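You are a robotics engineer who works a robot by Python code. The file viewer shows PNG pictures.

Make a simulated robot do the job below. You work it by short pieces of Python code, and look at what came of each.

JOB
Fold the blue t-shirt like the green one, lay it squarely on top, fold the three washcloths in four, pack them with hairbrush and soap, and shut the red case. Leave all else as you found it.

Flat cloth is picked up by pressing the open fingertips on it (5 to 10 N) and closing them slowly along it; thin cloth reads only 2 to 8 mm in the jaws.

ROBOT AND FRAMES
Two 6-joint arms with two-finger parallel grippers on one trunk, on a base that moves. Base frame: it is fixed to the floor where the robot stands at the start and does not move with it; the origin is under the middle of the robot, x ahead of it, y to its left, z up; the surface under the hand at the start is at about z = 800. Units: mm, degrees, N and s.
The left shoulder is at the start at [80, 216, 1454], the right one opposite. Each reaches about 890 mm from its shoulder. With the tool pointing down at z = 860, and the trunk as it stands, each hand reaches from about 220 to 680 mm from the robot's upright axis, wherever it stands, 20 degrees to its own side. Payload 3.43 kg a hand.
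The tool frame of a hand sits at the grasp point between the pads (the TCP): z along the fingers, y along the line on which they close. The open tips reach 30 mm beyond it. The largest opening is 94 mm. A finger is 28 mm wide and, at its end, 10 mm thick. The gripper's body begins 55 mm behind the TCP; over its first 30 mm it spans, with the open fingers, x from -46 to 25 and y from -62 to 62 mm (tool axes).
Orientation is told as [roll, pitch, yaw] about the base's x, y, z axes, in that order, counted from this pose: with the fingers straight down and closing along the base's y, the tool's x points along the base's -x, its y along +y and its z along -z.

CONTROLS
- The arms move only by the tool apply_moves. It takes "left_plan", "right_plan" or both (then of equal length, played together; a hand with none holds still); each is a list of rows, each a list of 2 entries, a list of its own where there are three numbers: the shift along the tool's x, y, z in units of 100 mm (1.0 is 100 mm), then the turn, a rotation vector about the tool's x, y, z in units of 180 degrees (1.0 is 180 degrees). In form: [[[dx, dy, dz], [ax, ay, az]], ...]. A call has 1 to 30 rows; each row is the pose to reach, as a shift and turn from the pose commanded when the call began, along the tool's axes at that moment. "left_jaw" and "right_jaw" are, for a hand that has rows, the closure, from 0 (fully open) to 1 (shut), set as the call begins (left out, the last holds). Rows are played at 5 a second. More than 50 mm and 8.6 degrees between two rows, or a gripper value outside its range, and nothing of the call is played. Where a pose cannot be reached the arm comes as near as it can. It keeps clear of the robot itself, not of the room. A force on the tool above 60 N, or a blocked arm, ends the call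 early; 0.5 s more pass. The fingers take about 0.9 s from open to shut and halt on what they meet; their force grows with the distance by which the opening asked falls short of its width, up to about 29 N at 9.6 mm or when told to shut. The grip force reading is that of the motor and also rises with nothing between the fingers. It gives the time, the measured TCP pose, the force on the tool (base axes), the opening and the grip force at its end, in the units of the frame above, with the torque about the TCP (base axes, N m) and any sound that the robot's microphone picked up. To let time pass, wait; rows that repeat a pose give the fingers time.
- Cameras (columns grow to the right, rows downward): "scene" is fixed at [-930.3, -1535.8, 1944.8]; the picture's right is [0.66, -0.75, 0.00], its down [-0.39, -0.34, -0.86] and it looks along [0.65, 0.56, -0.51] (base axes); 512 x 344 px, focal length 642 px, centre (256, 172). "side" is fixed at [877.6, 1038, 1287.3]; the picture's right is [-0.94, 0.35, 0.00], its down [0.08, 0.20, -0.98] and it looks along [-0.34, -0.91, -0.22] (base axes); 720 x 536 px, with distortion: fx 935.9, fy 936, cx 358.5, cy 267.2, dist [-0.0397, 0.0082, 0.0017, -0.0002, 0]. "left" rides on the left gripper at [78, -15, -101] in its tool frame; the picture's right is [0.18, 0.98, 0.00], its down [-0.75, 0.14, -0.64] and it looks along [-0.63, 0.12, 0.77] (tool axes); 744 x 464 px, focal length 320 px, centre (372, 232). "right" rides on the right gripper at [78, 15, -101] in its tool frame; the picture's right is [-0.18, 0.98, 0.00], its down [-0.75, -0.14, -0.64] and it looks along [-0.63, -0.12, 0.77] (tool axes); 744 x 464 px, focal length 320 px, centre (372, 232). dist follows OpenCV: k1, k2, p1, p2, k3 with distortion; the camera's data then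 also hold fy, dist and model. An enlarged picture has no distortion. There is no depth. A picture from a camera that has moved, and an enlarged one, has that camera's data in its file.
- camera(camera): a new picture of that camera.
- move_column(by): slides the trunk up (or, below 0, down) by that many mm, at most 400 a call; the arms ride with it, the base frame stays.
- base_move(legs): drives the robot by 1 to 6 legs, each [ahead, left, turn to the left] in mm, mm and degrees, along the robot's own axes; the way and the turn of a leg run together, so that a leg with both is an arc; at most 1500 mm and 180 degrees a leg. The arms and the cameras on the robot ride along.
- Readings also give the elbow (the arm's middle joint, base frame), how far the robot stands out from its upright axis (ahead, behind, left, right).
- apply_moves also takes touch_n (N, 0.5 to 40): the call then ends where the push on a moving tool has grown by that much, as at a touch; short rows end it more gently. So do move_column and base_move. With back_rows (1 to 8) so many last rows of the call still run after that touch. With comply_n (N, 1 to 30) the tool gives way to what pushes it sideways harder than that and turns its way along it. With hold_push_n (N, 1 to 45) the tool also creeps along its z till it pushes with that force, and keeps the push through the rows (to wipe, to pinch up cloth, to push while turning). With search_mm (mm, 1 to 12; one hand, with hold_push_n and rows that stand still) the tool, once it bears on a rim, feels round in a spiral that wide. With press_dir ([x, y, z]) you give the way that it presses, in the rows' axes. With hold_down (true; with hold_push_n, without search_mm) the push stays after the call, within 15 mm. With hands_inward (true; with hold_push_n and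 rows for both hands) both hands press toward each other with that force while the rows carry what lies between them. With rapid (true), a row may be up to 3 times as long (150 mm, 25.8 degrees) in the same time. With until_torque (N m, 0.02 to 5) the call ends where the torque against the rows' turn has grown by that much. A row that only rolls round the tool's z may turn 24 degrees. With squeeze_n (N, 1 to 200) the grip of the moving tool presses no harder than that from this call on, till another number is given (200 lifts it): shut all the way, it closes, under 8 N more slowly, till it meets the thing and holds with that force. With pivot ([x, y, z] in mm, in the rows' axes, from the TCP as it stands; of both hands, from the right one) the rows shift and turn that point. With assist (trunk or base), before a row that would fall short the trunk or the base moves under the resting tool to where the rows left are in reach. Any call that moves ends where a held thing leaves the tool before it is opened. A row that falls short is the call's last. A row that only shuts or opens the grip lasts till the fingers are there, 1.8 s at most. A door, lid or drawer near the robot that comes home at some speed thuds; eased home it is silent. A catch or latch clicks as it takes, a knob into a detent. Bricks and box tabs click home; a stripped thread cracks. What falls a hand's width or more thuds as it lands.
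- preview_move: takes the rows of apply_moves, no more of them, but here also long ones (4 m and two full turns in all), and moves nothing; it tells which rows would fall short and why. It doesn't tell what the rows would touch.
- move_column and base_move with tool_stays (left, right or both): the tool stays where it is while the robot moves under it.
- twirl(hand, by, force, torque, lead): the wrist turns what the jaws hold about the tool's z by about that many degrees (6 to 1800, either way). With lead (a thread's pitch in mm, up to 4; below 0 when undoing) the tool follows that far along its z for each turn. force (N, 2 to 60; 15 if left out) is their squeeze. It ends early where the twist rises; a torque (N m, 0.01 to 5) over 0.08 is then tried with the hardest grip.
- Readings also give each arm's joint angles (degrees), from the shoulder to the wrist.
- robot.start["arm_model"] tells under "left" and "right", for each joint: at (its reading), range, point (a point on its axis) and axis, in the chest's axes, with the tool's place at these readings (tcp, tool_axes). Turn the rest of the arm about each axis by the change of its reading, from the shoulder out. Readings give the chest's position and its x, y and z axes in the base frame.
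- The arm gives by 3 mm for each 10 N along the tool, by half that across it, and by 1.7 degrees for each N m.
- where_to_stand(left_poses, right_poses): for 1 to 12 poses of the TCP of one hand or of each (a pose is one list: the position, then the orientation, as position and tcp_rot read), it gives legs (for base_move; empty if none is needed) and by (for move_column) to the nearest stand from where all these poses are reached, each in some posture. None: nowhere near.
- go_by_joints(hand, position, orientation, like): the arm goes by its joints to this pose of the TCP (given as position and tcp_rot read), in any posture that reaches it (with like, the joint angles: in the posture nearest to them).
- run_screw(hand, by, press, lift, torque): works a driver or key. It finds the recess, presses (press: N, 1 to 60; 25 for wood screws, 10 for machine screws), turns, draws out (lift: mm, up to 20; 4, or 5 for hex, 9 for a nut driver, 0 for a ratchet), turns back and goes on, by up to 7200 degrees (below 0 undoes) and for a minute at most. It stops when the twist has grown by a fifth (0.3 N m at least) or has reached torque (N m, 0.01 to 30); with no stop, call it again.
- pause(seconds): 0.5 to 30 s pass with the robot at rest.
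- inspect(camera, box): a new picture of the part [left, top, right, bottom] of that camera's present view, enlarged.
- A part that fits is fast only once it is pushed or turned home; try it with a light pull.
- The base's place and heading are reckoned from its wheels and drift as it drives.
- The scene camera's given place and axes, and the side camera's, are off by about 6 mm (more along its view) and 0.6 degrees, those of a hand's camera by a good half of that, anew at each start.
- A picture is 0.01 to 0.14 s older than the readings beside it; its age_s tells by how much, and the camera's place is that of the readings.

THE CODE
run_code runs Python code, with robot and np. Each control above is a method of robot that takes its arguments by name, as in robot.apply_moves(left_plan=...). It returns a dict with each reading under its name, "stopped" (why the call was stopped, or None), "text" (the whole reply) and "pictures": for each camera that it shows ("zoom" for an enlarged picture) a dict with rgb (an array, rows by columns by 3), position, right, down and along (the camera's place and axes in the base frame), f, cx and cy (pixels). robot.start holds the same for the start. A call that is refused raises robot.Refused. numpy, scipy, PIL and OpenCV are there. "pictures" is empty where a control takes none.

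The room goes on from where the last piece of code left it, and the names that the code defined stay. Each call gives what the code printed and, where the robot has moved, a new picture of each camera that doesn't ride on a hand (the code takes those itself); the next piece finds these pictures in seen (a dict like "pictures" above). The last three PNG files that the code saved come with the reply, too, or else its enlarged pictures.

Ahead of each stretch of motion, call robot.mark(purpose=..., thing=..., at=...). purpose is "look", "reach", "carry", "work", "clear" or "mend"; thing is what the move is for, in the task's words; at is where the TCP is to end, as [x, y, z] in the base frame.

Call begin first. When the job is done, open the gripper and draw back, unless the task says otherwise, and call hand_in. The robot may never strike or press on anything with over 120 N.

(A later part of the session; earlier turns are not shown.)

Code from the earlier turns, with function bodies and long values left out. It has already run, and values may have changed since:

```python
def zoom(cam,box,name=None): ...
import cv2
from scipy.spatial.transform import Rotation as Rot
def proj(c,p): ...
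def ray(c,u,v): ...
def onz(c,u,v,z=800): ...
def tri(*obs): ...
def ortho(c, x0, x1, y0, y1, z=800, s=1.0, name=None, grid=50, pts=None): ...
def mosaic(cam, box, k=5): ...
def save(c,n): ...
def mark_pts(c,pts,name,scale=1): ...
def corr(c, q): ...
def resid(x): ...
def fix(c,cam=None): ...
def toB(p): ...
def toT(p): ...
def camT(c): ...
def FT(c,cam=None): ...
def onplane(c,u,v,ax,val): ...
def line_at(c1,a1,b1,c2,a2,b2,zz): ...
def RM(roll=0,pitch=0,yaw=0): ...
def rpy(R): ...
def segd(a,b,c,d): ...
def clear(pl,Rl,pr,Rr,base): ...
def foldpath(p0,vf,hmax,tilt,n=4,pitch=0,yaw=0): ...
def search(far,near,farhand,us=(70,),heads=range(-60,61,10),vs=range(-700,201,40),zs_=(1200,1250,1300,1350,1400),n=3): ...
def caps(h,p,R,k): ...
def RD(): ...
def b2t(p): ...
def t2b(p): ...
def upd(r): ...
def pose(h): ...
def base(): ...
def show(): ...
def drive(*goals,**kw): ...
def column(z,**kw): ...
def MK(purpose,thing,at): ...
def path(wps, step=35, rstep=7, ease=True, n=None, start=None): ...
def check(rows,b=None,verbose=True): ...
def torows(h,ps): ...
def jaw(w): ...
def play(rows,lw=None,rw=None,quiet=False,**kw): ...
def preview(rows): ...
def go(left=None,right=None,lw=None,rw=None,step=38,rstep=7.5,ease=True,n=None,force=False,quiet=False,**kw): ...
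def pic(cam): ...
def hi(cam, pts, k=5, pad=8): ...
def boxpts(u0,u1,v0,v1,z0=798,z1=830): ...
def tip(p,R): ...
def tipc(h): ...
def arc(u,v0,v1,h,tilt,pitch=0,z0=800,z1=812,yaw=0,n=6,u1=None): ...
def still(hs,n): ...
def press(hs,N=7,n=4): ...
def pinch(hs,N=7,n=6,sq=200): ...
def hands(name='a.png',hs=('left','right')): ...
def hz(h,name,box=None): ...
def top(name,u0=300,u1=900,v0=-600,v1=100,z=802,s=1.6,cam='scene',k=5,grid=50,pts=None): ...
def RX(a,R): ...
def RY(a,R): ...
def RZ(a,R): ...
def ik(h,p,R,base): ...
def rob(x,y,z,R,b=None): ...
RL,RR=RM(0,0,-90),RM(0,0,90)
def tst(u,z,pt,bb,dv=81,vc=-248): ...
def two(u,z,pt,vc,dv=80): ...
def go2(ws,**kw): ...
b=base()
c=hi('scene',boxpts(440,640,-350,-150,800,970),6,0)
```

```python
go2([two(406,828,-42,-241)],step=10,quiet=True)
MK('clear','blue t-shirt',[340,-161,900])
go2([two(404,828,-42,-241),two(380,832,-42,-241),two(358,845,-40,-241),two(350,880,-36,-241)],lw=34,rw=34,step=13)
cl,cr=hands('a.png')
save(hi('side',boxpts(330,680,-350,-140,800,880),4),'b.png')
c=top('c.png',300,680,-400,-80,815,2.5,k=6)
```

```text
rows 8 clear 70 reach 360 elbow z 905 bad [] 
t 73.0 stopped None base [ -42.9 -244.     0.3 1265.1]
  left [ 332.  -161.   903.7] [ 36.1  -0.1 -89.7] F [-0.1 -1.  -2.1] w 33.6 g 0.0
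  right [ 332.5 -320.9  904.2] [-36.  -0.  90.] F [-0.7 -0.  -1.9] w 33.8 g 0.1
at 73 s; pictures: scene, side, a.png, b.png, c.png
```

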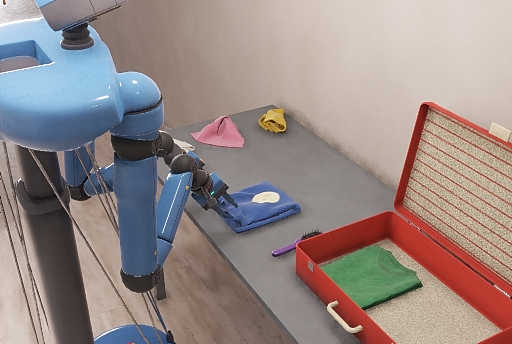

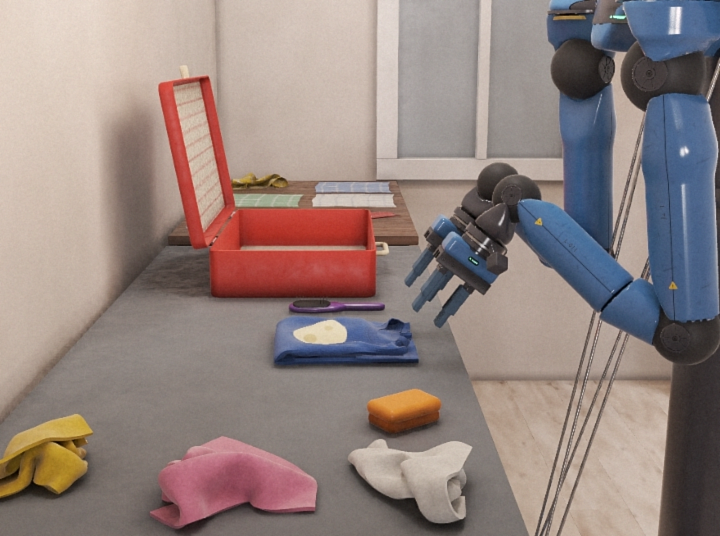

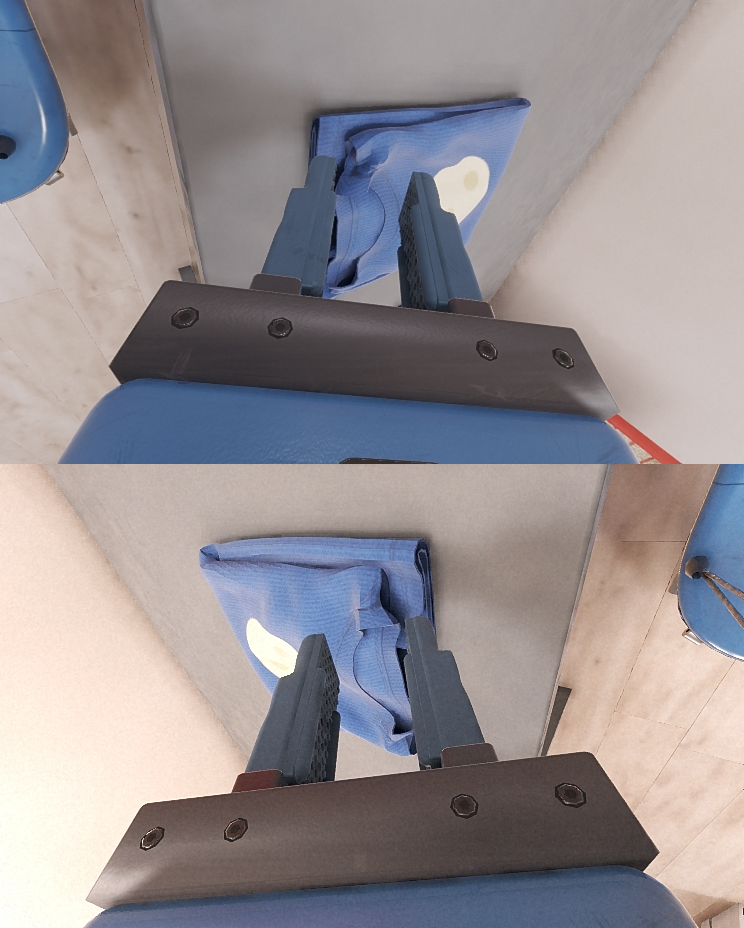

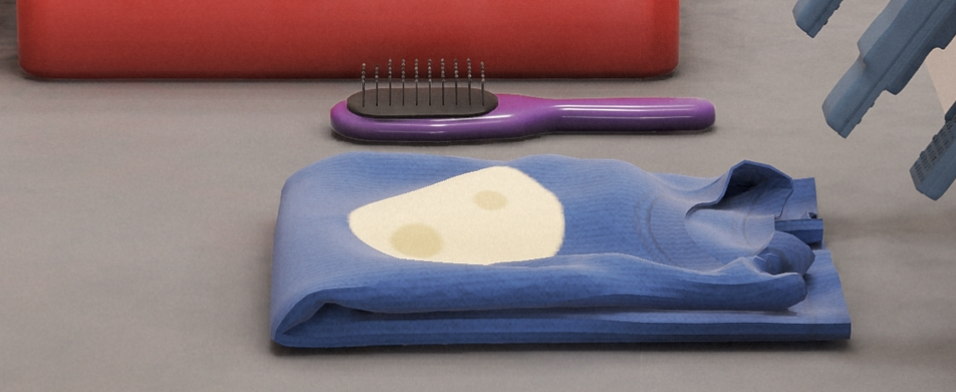

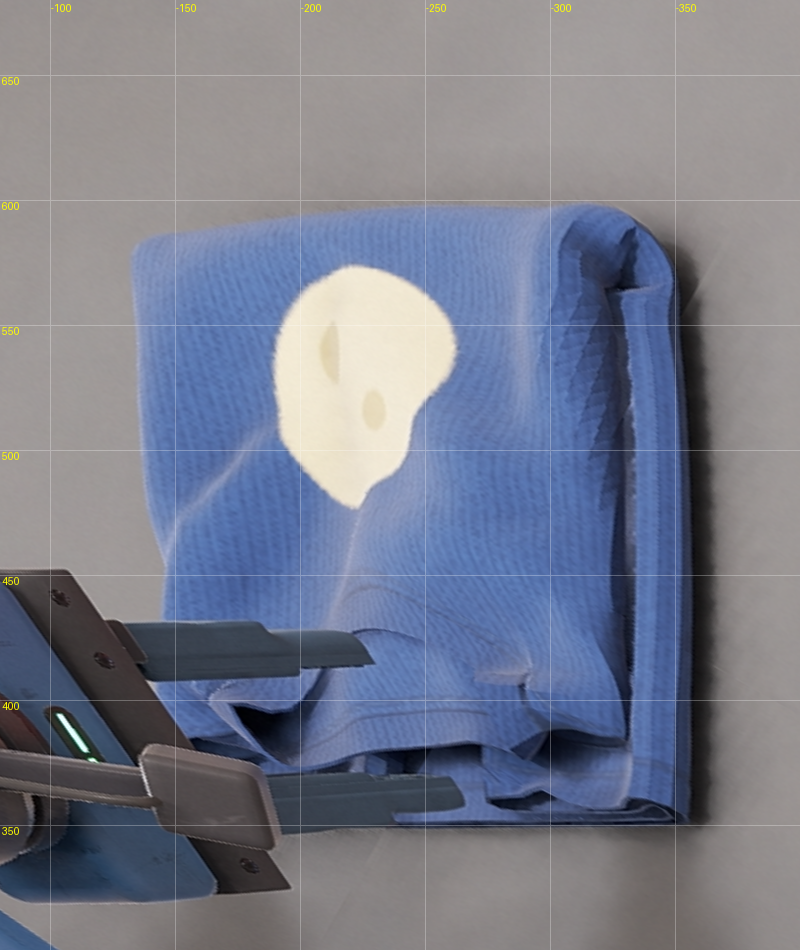

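```python
MK('reach','blue t-shirt',[572,-246,840])
go(right=[tip([460,-290,890],RY(-20,RR)),tip([572,-246,862],RR)],left=[tip([345,-90,885],RY(-34,RL)),tip([340,-20,890],RY(-32,RL))],rw=58,step=40)
cl,cr=hands('a.png')
ortho(cr,440,680,-380,-100,812,3,'b.png',20,tipc('right'))
c=top('c.png',300,680,-400,-80,805,2.5,k=6)
```

```text
rows 8 clear 79 reach 599 elbow z 902 bad [(2, 'left', ['q4'], array([-24., -18., 146.,  14., -96., -71.])), (3, 'left', ['q4'], array([-19., -19., 148.,  10., -96., -76.]))] [(7, 'left', ['q4'], array([  2., -19., 150.,  -1., -99., -92.]))]
Traceback (most recent call last):
  File "code45", line 3, in <module>
    go(right=[tip([460,-290,890],RY(-20,RR)),tip([572,-246,862],RR)],left=[tip([345,-90,885],RY(-34,RL)),tip([340,-20,890],RY(-32,RL))],rw=58,step=40)
    ~~^^^^^^^^^^^^^^^^^^^^^^^^^^^^^^^^^^^^^^^^^^^^^^^^^^^^^^^^^^^^^^^^^^^^^^^^^^^^^^^^^^^^^^^^^^^^^^^^^^^^^^^^^^^^^^^^^^^^^^^^^^^^^^^^^^^^^^^^^^^^^^^^
  File "code15", line 84, in go
    if (bad or mc<0) and not force: raise RuntimeError('path not ok %s %s'%(mc,bad[:3]))
                                    ^^^^^^^^^^^^^^^^^^^^^^^^^^^^^^^^^^^^^^^^^^^^^^^^^^^^
RuntimeError: path not ok 78.64884144110121 [(2, 'left', ['q4'], array([-24., -18., 146.,  14., -96., -71.])), (3, 'left', ['q4'], array([-19., -19., 148.,  10., -96., -76.])), (3, 'right', ['q6'], array([  26.,   15.,  117.,   -9., -115.,   69.]))]
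at 73 s; pictures: none, as the robot has not moved
```

```python
go(right=[tip([460,-300,876],RY(-28,RR)),tip([545,-258,864],RY(-11,RR)),tip([572,-246,852],RR)],rw=58,step=40)
cl,cr=hands('a.png')
ortho(cr,440,680,-380,-100,812,3,'b.png',20,tipc('right'))
c=top('c.png',300,680,-400,-80,805,2.5,k=6)
```

```text
rows 8 clear 70 reach 602 elbow z 901 bad [] 
t 75.1 stopped None base [ -42.9 -244.1    0.3 1265.2]
  left [ 332.  -161.3  903.7] [ 36.2  -0.1 -89.7] F [ 0.3 -0.5 -1.5] w 33.6 g 0.1
  right [ 572.  -246.3  881.6] [ 0.2  0.  90. ] F [ 0.6 -0.2  0. ] w 57.8 g 0.1
at 75 s; pictures: scene, side, a.png, b.png, c.png
```

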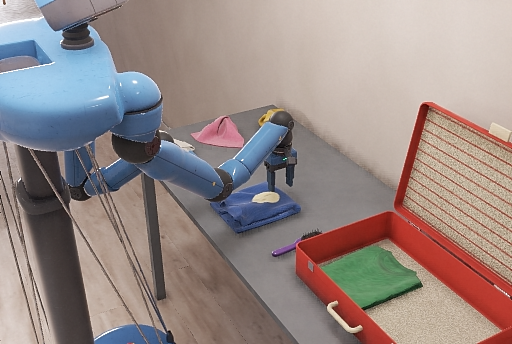

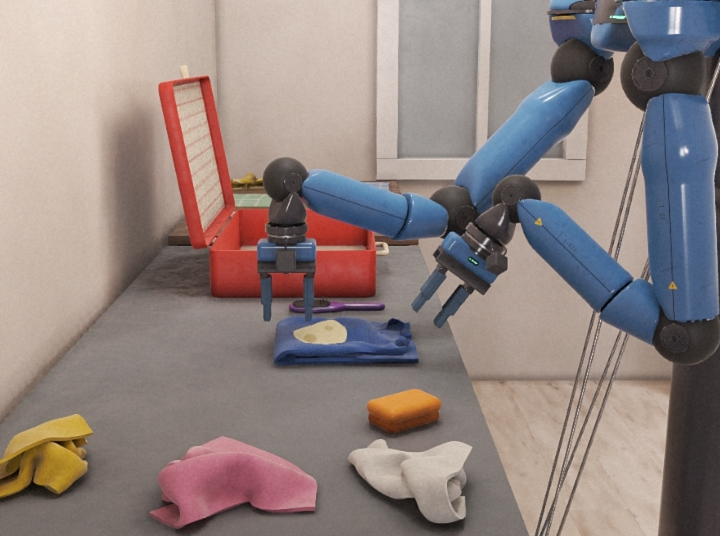

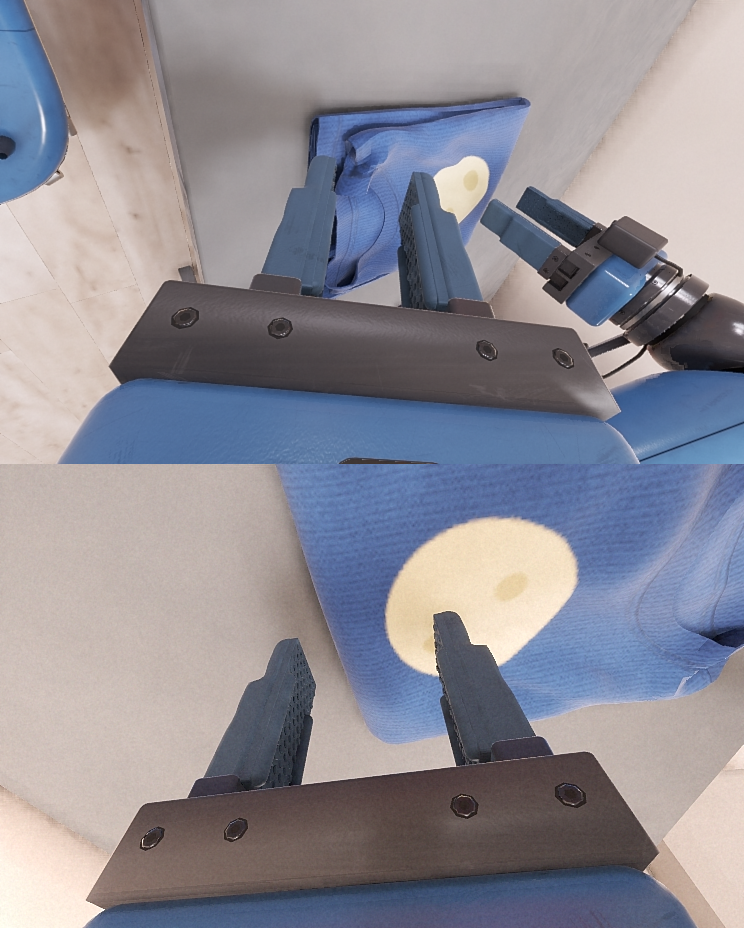

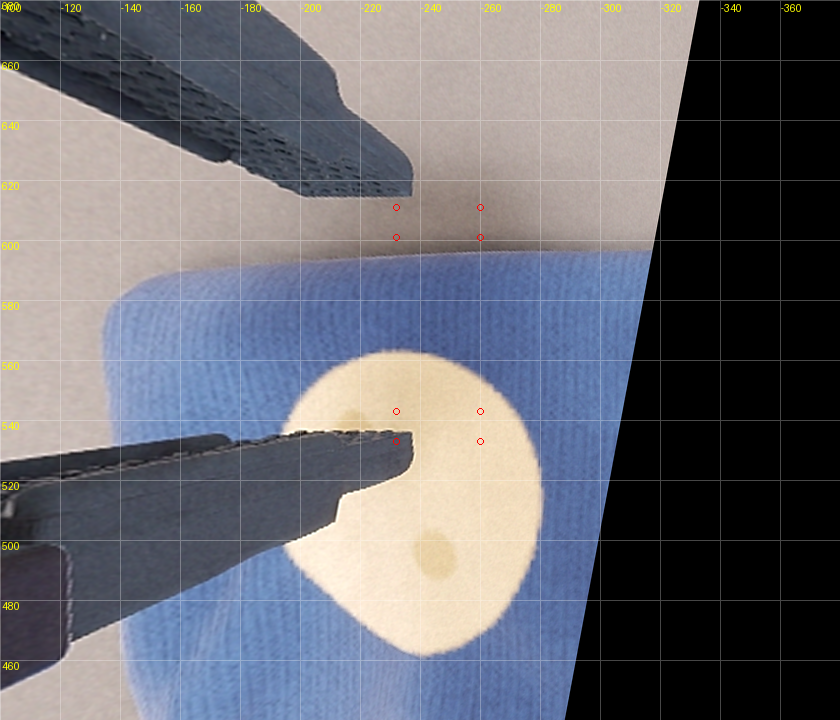

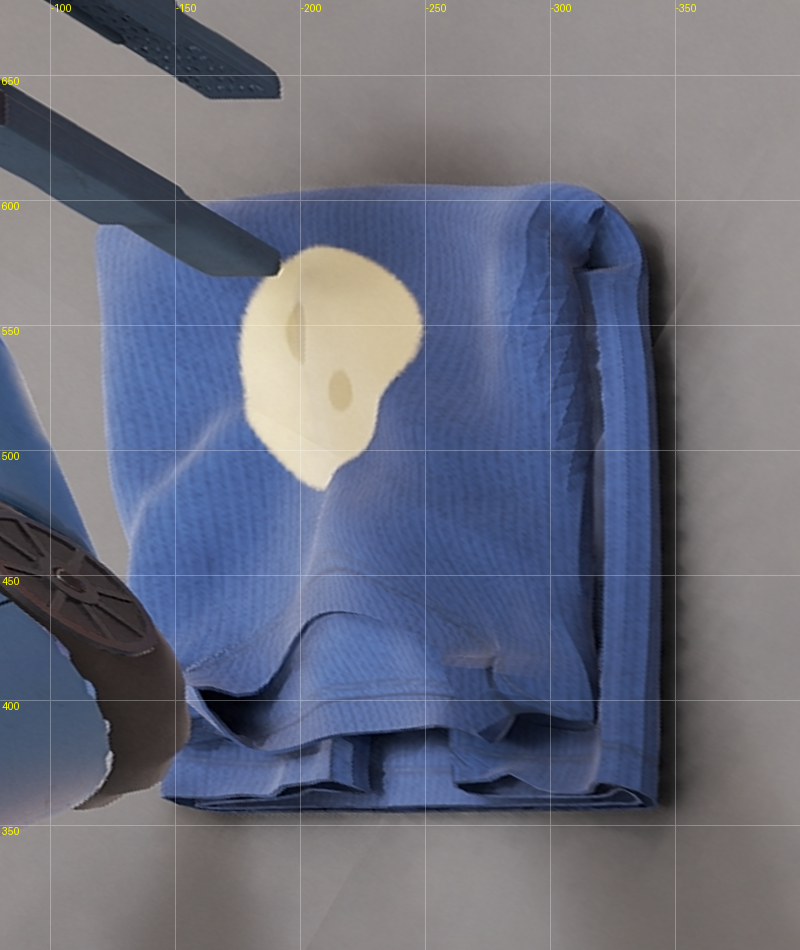

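```python
go(right=[tip([574,-245,818],RR)],step=14,quiet=True)
press(['right'],N=9,n=5)
MK('carry','blue t-shirt',[445,-716,870])
pinch(['right'],N=9,sq=25,n=3)
cl,cr=hands('a.png')
save(hi('side',boxpts(330,680,-350,-140,800,880),4),'b.png')
save(hi('scene',boxpts(330,680,-350,-140,800,880),6),'c.png')
```

```text
t 77.6 stopped None base [ -42.9 -244.1    0.3 1265.2]
  left [ 331.9 -161.3  903.8] [ 36.2  -0.1 -89.7] F [ 0.4 -0.5 -1.5] w 33.6 g 0.1
  right [ 573.9 -244.1  840. ] [ 0.2  0.  90.1] F [-0.8  0.1  4.2] w 57.8 g 0.3
t 80.2 stopped None base [ -42.9 -244.     0.3 1265.2]
  left [ 331.2 -161.3  903.8] [ 36.2  -0.1 -89.7] F [ 0.4 -0.4 -1.6] w 33.6 g 0.0
  right [ 574.3 -244.1  839.3] [-0.2 -0.3 90. ] F [ 1.2 -0.1  8.3] w 6.8 g 24.6
at 83 s; pictures: scene, side, a.png, b.png, c.png
```

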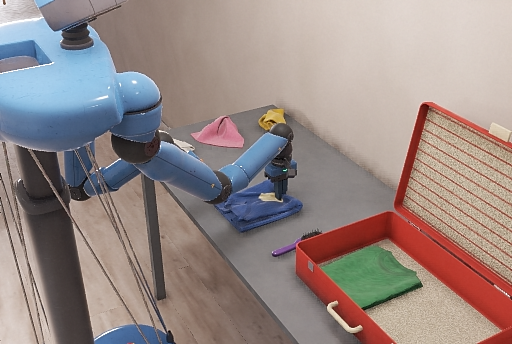

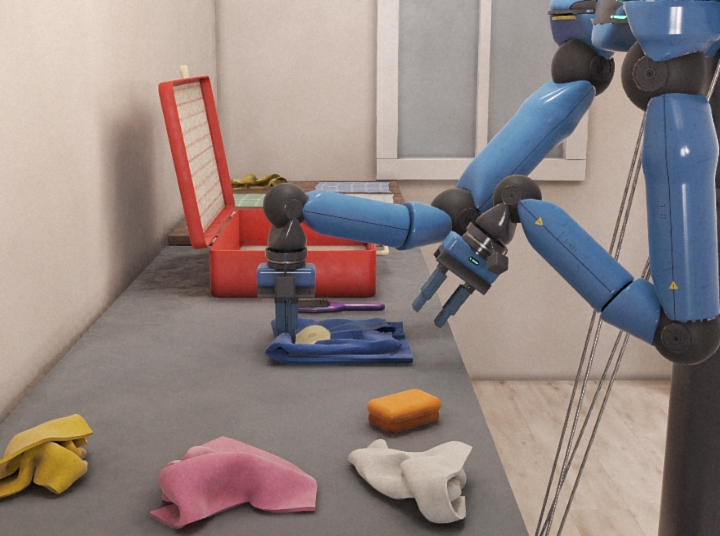

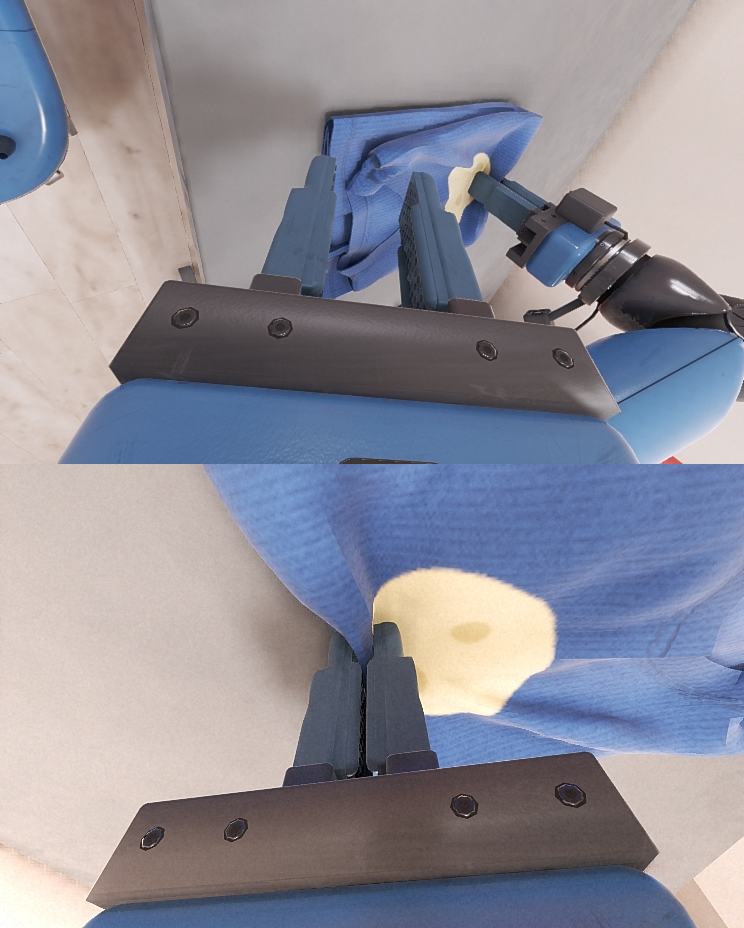

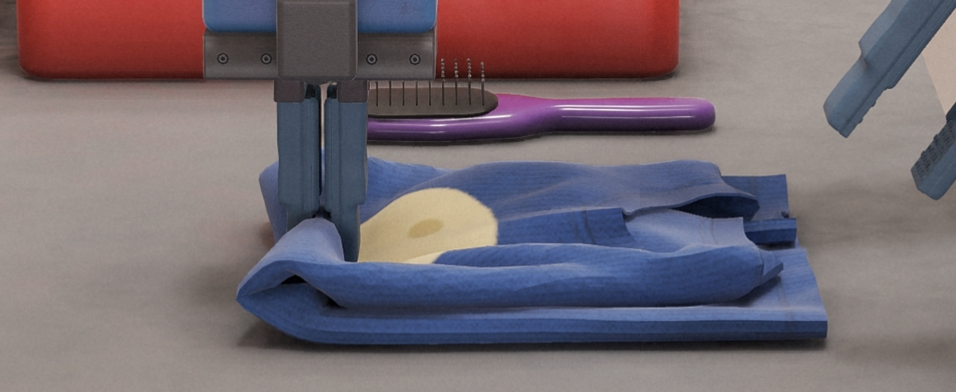

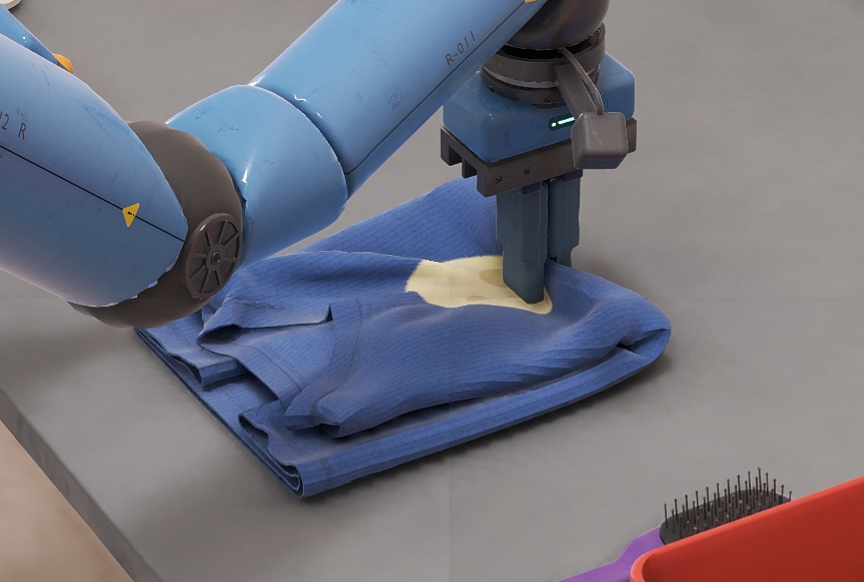

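```python
go(right=[tip([574,-244,848],RR)],step=20,quiet=True)
column(1505)
cl,cr=hands('a.png')
save(hi('side',boxpts(400,680,-350,-140,800,1110),3),'b.png')
save(hi('scene',boxpts(450,680,-350,-140,800,1110),6),'c.png')
```

```text
t 89.3 stopped None base [ -42.9 -244.     0.3 1505.1]
  left [ 332.5 -160.9 1142.7] [ 36.1  -0.1 -89.7] F [-0.1  0.8 -1.8] w 33.6 g 0.0
  right [ 573.8 -243.6 1112.2] [ 0.   0.2 90. ] F [ 0.1 -0.9 -1. ] w 6.3 g 23.3
at 92 s; pictures: scene, side, a.png, b.png, c.png
```

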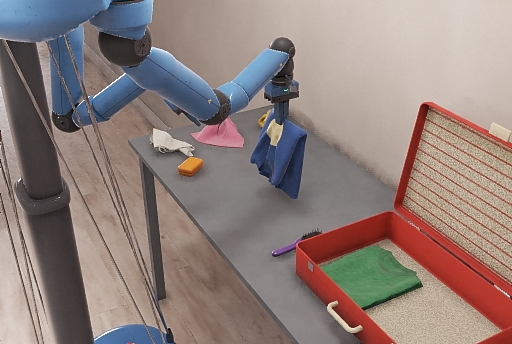

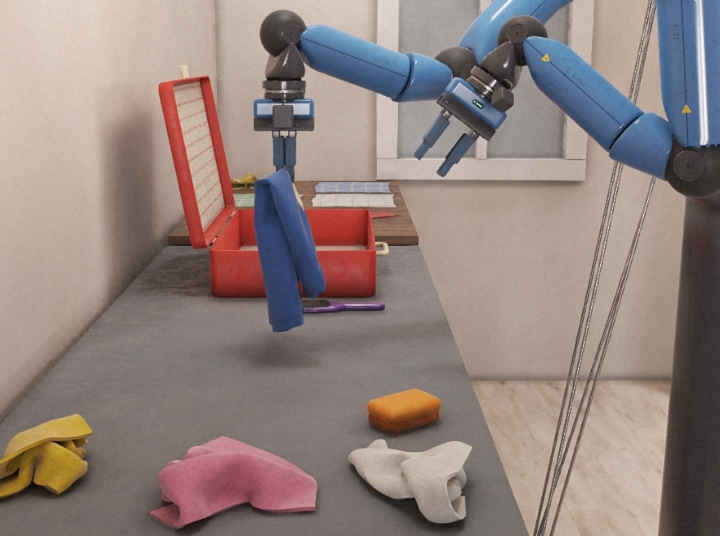

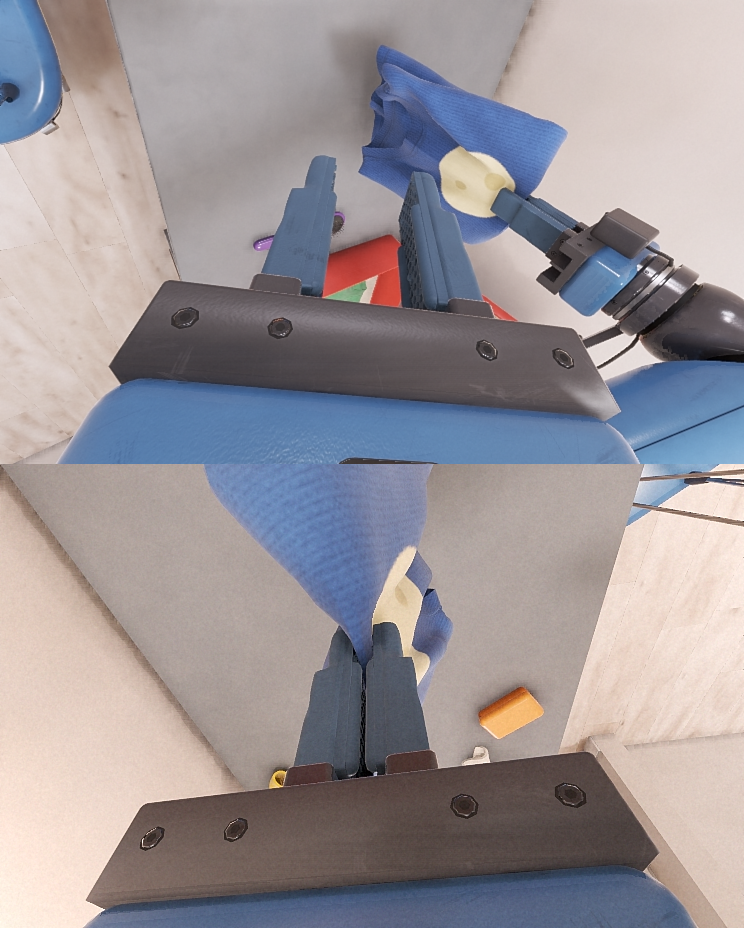

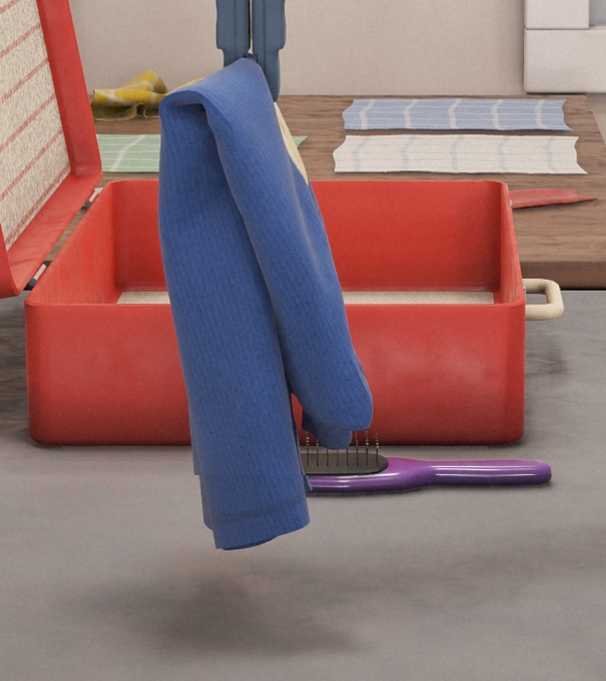

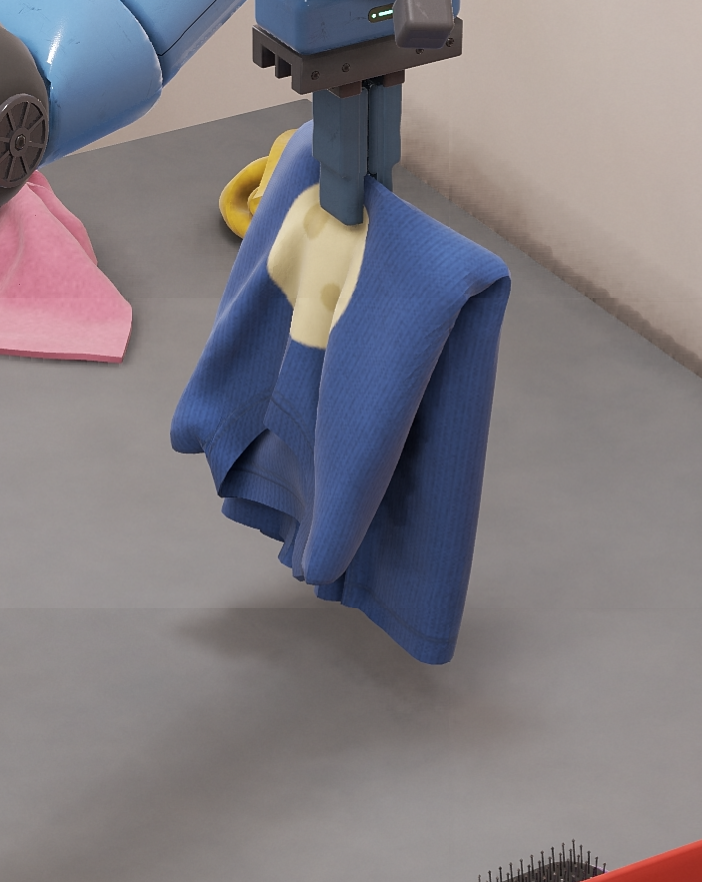

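```python
p,R=pose('right')
angs=np.cumsum([5,10]+[12.5]*12+[10,5]);print(angs[-1])
r1=[(p,RZ(-a,R)) for a in angs]
r2=path({'right':[tip([590,-244,1165],RY(-26,RL))]},step=25,rstep=6,start={'right':r1[-1]})['right']
rows={'right':r1+r2};mc,bad=check(rows);preview(rows)
```

```text
180.0
rows 22 clear 79 reach 608 elbow z 1216 bad [] 
right hand would fall short: row 17, 18, 19, 20, 21, 22 (row 17: joint 6 at its end (1 is at the shoulder); short by 3.0 mm and 75.0 degrees; another posture of the arm reaches the last pose; with assist the robot looks for a place from which the rows are in reach)
at 96 s; pictures: scene, side
```

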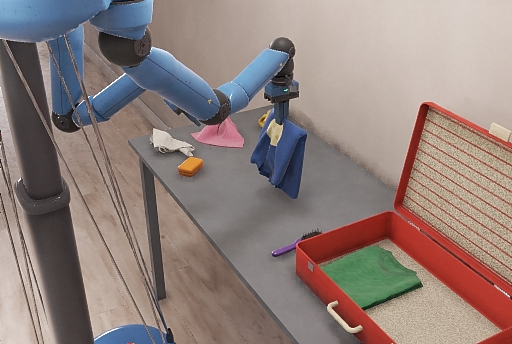

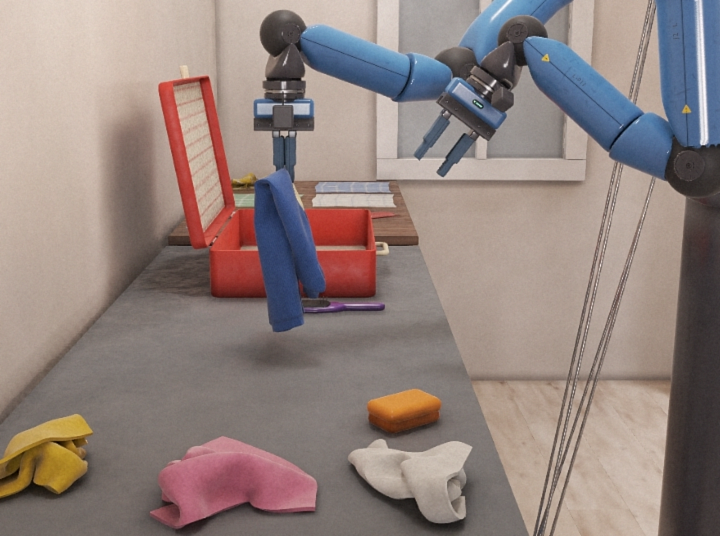

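```python
def torows(h,ps):
    p0,R_=pose(h);out=[];prev=np.zeros(3)
    for p,R in ps:
        v=Rot.from_matrix(R_.T@R).as_rotvec();a=np.linalg.norm(v)
        if a>1e-6:
            v2=v/a*(a-2*np.pi)
            if np.linalg.norm(v2-prev)<np.linalg.norm(v-prev): v=v2
        prev=v;out.append([(R_.T@(p-p0)/100).tolist(),(v/np.pi).tolist()])
    return out
def pv(rows):
    t=robot.preview_move(**{h+'_plan':torows(h,r[:30]) for h,r in rows.items()})['text'];print(t);return 'every row is in reach' in t
if pv(rows):
    play(rows)
    save(hi('side',boxpts(400,700,-350,-140,800,1200),3),'b.png')
    save(hi('scene',boxpts(450,700,-350,-140,880,1200),6),'c.png')
```

```text
every row is in reach
t 101.1 stopped None base [ -42.9 -244.     0.3 1505.1]
  left [ 332.2 -161.  1143.5] [ 36.2  -0.1 -89.7] F [-0.1  0.6 -1.8] w 33.6 g 0.1
  right [ 576.3 -244.4 1193.1] [ 25.6  -0.2 -89.8] F [-0.5 -0.8 -1.9] w 5.0 g 25.0
at 103 s; pictures: scene, side, b.png, c.png
```

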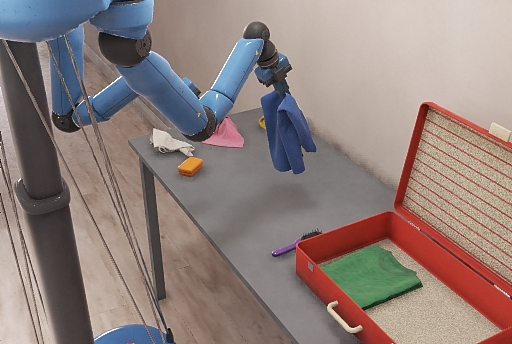

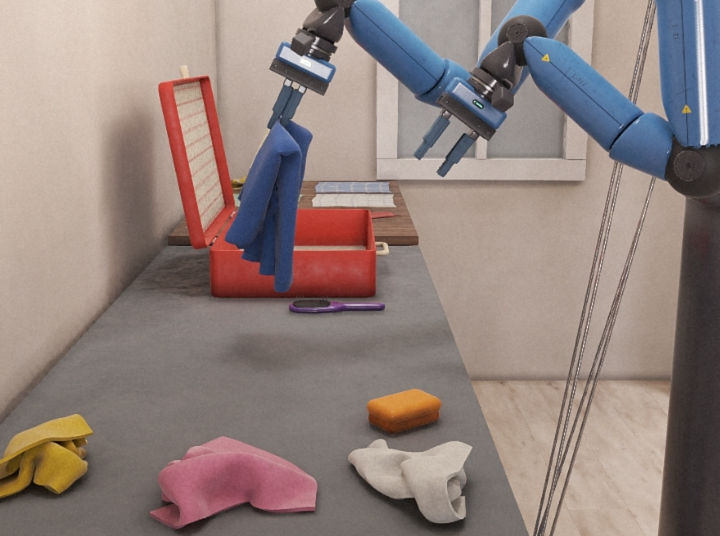

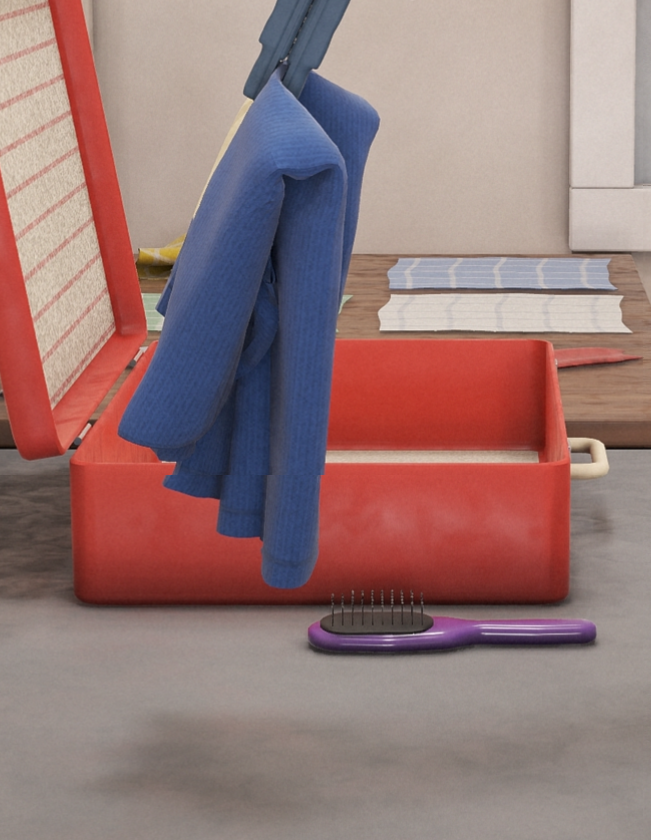

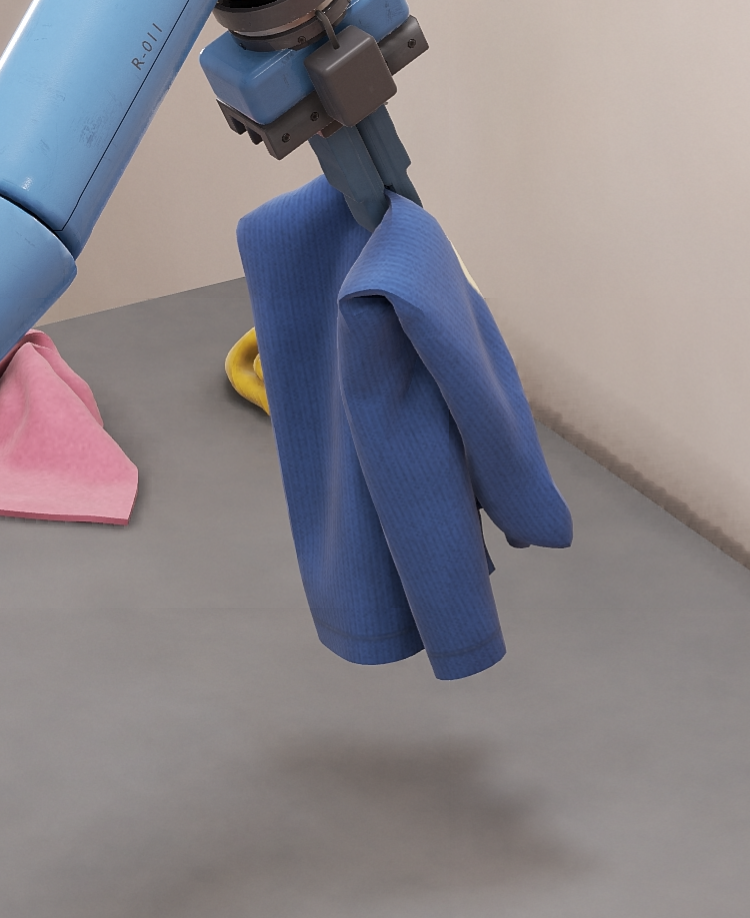

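```python
MK('carry','blue t-shirt',[400,-244,850])
rows=path({'right':[tip([690,-244,1085],RY(-26,RL)),tip([685,-244,1020],RY(-28,RL)),tip([610,-244,935],RY(-33,RL)),tip([510,-244,868],RY(-38,RL)),tip([420,-244,828],RY(-42,RL))]},step=24)
check(rows)
if pv(rows):
    play(rows)
    save(hi('side',boxpts(330,700,-350,-140,800,880),4),'b.png')
    c=top('c.png',330,720,-400,-80,810,2.5,k=6)
    hands('a.png')
```

```text
rows 24 clear 47 reach 642 elbow z 1142 bad [] 
every row is in reach
t 107.7 stopped None base [ -42.9 -244.1    0.3 1505.1]
  left [ 332.1 -161.2 1143.5] [ 36.2  -0.1 -89.7] F [-0.2  1.  -1.6] w 33.6 g 0.0
  right [ 401.9 -242.7  850.1] [ 42.4   0.2 -90.3] F [1.1 1.  0.3] w 5.0 g 24.5
at 111 s; pictures: scene, side, b.png, c.png, a.png
```

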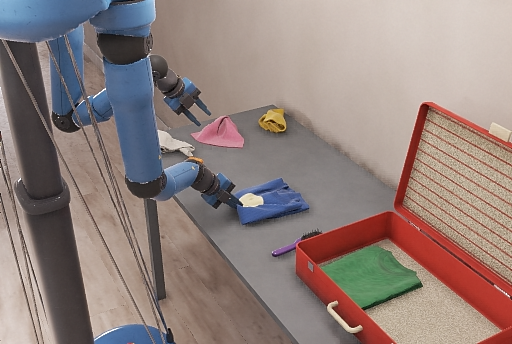

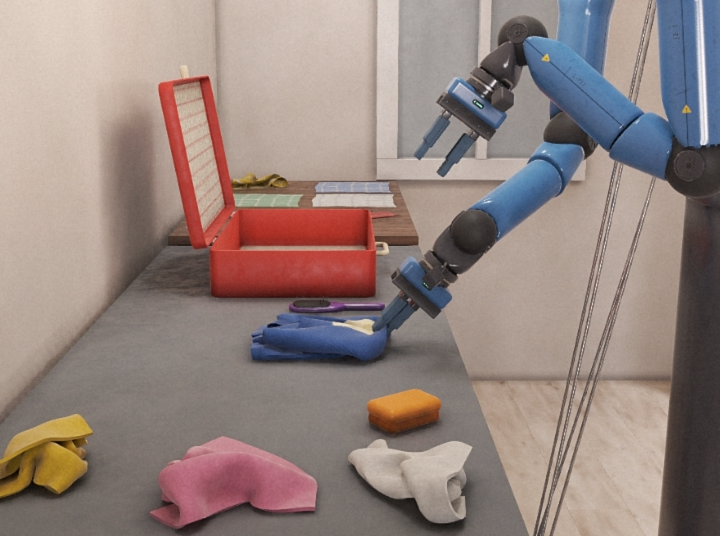

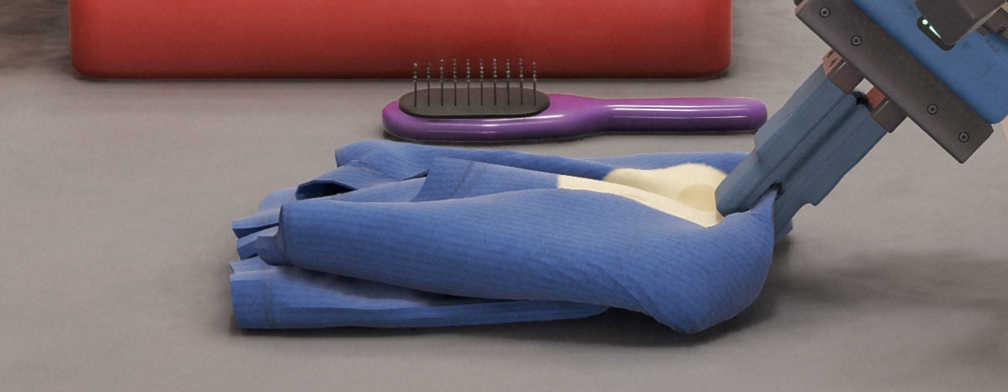

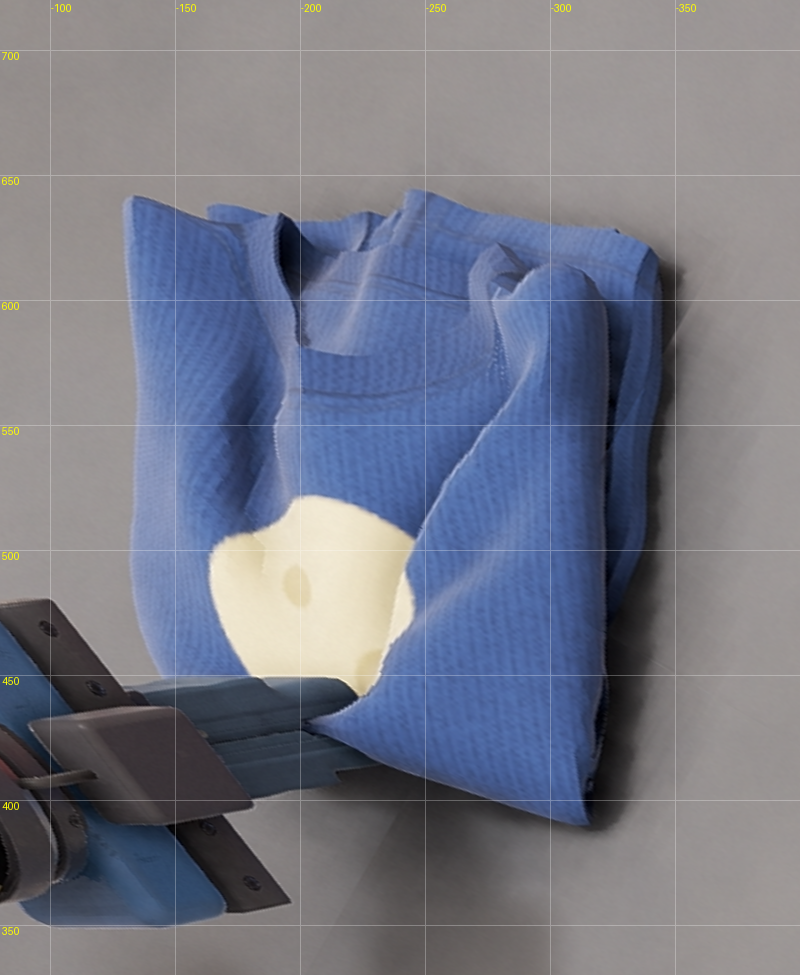

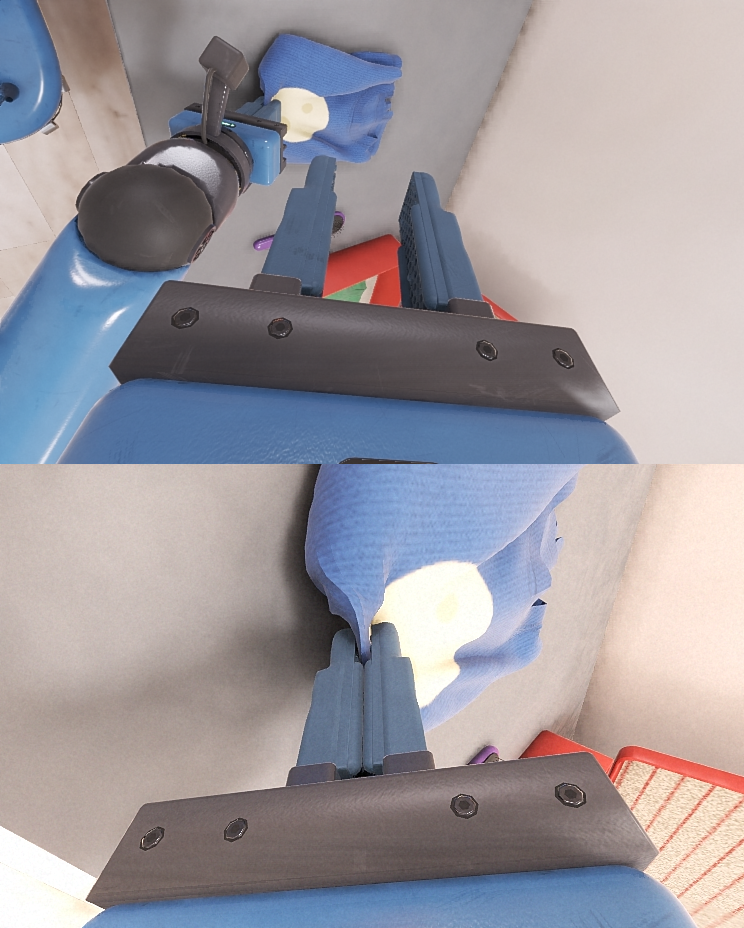

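```python
go(right=[tip([405,-244,816],RY(-42,RL))],step=12,quiet=True)
MK('clear','blue t-shirt',[335,-260,900])
go(right=[tip([403,-244,817],RY(-42,RL)),tip([378,-244,830],RY(-42,RL)),tip([355,-255,880],RY(-36,RL))],rw=34,step=14)
save(hi('side',boxpts(330,700,-350,-140,800,880),4),'b.png')
c=top('c.png',330,720,-400,-80,810,2.5,k=6)
cl,cr=pic('left'),pic('right')
save(np.vstack([robot.inspect(camera='left',box=[210,10,470,172])['pictures']['zoom']['rgb'],cr['rgb']]),'a.png')
```

```text
rows 8 clear 74 reach 591 elbow z 1141 bad [] 
t 114.6 stopped None base [ -42.9 -244.1    0.3 1505.1]
  left [ 332.2 -161.2 1143.5] [ 36.2  -0.1 -89.7] F [-0.2  0.9 -1.5] w 33.6 g 0.1
  right [ 337.9 -255.3  904.1] [ 35.8   0.3 -89.7] F [-0.6  0.7 -1.6] w 33.9 g 0.0
at 115 s; pictures: scene, side, b.png, c.png, a.png
```

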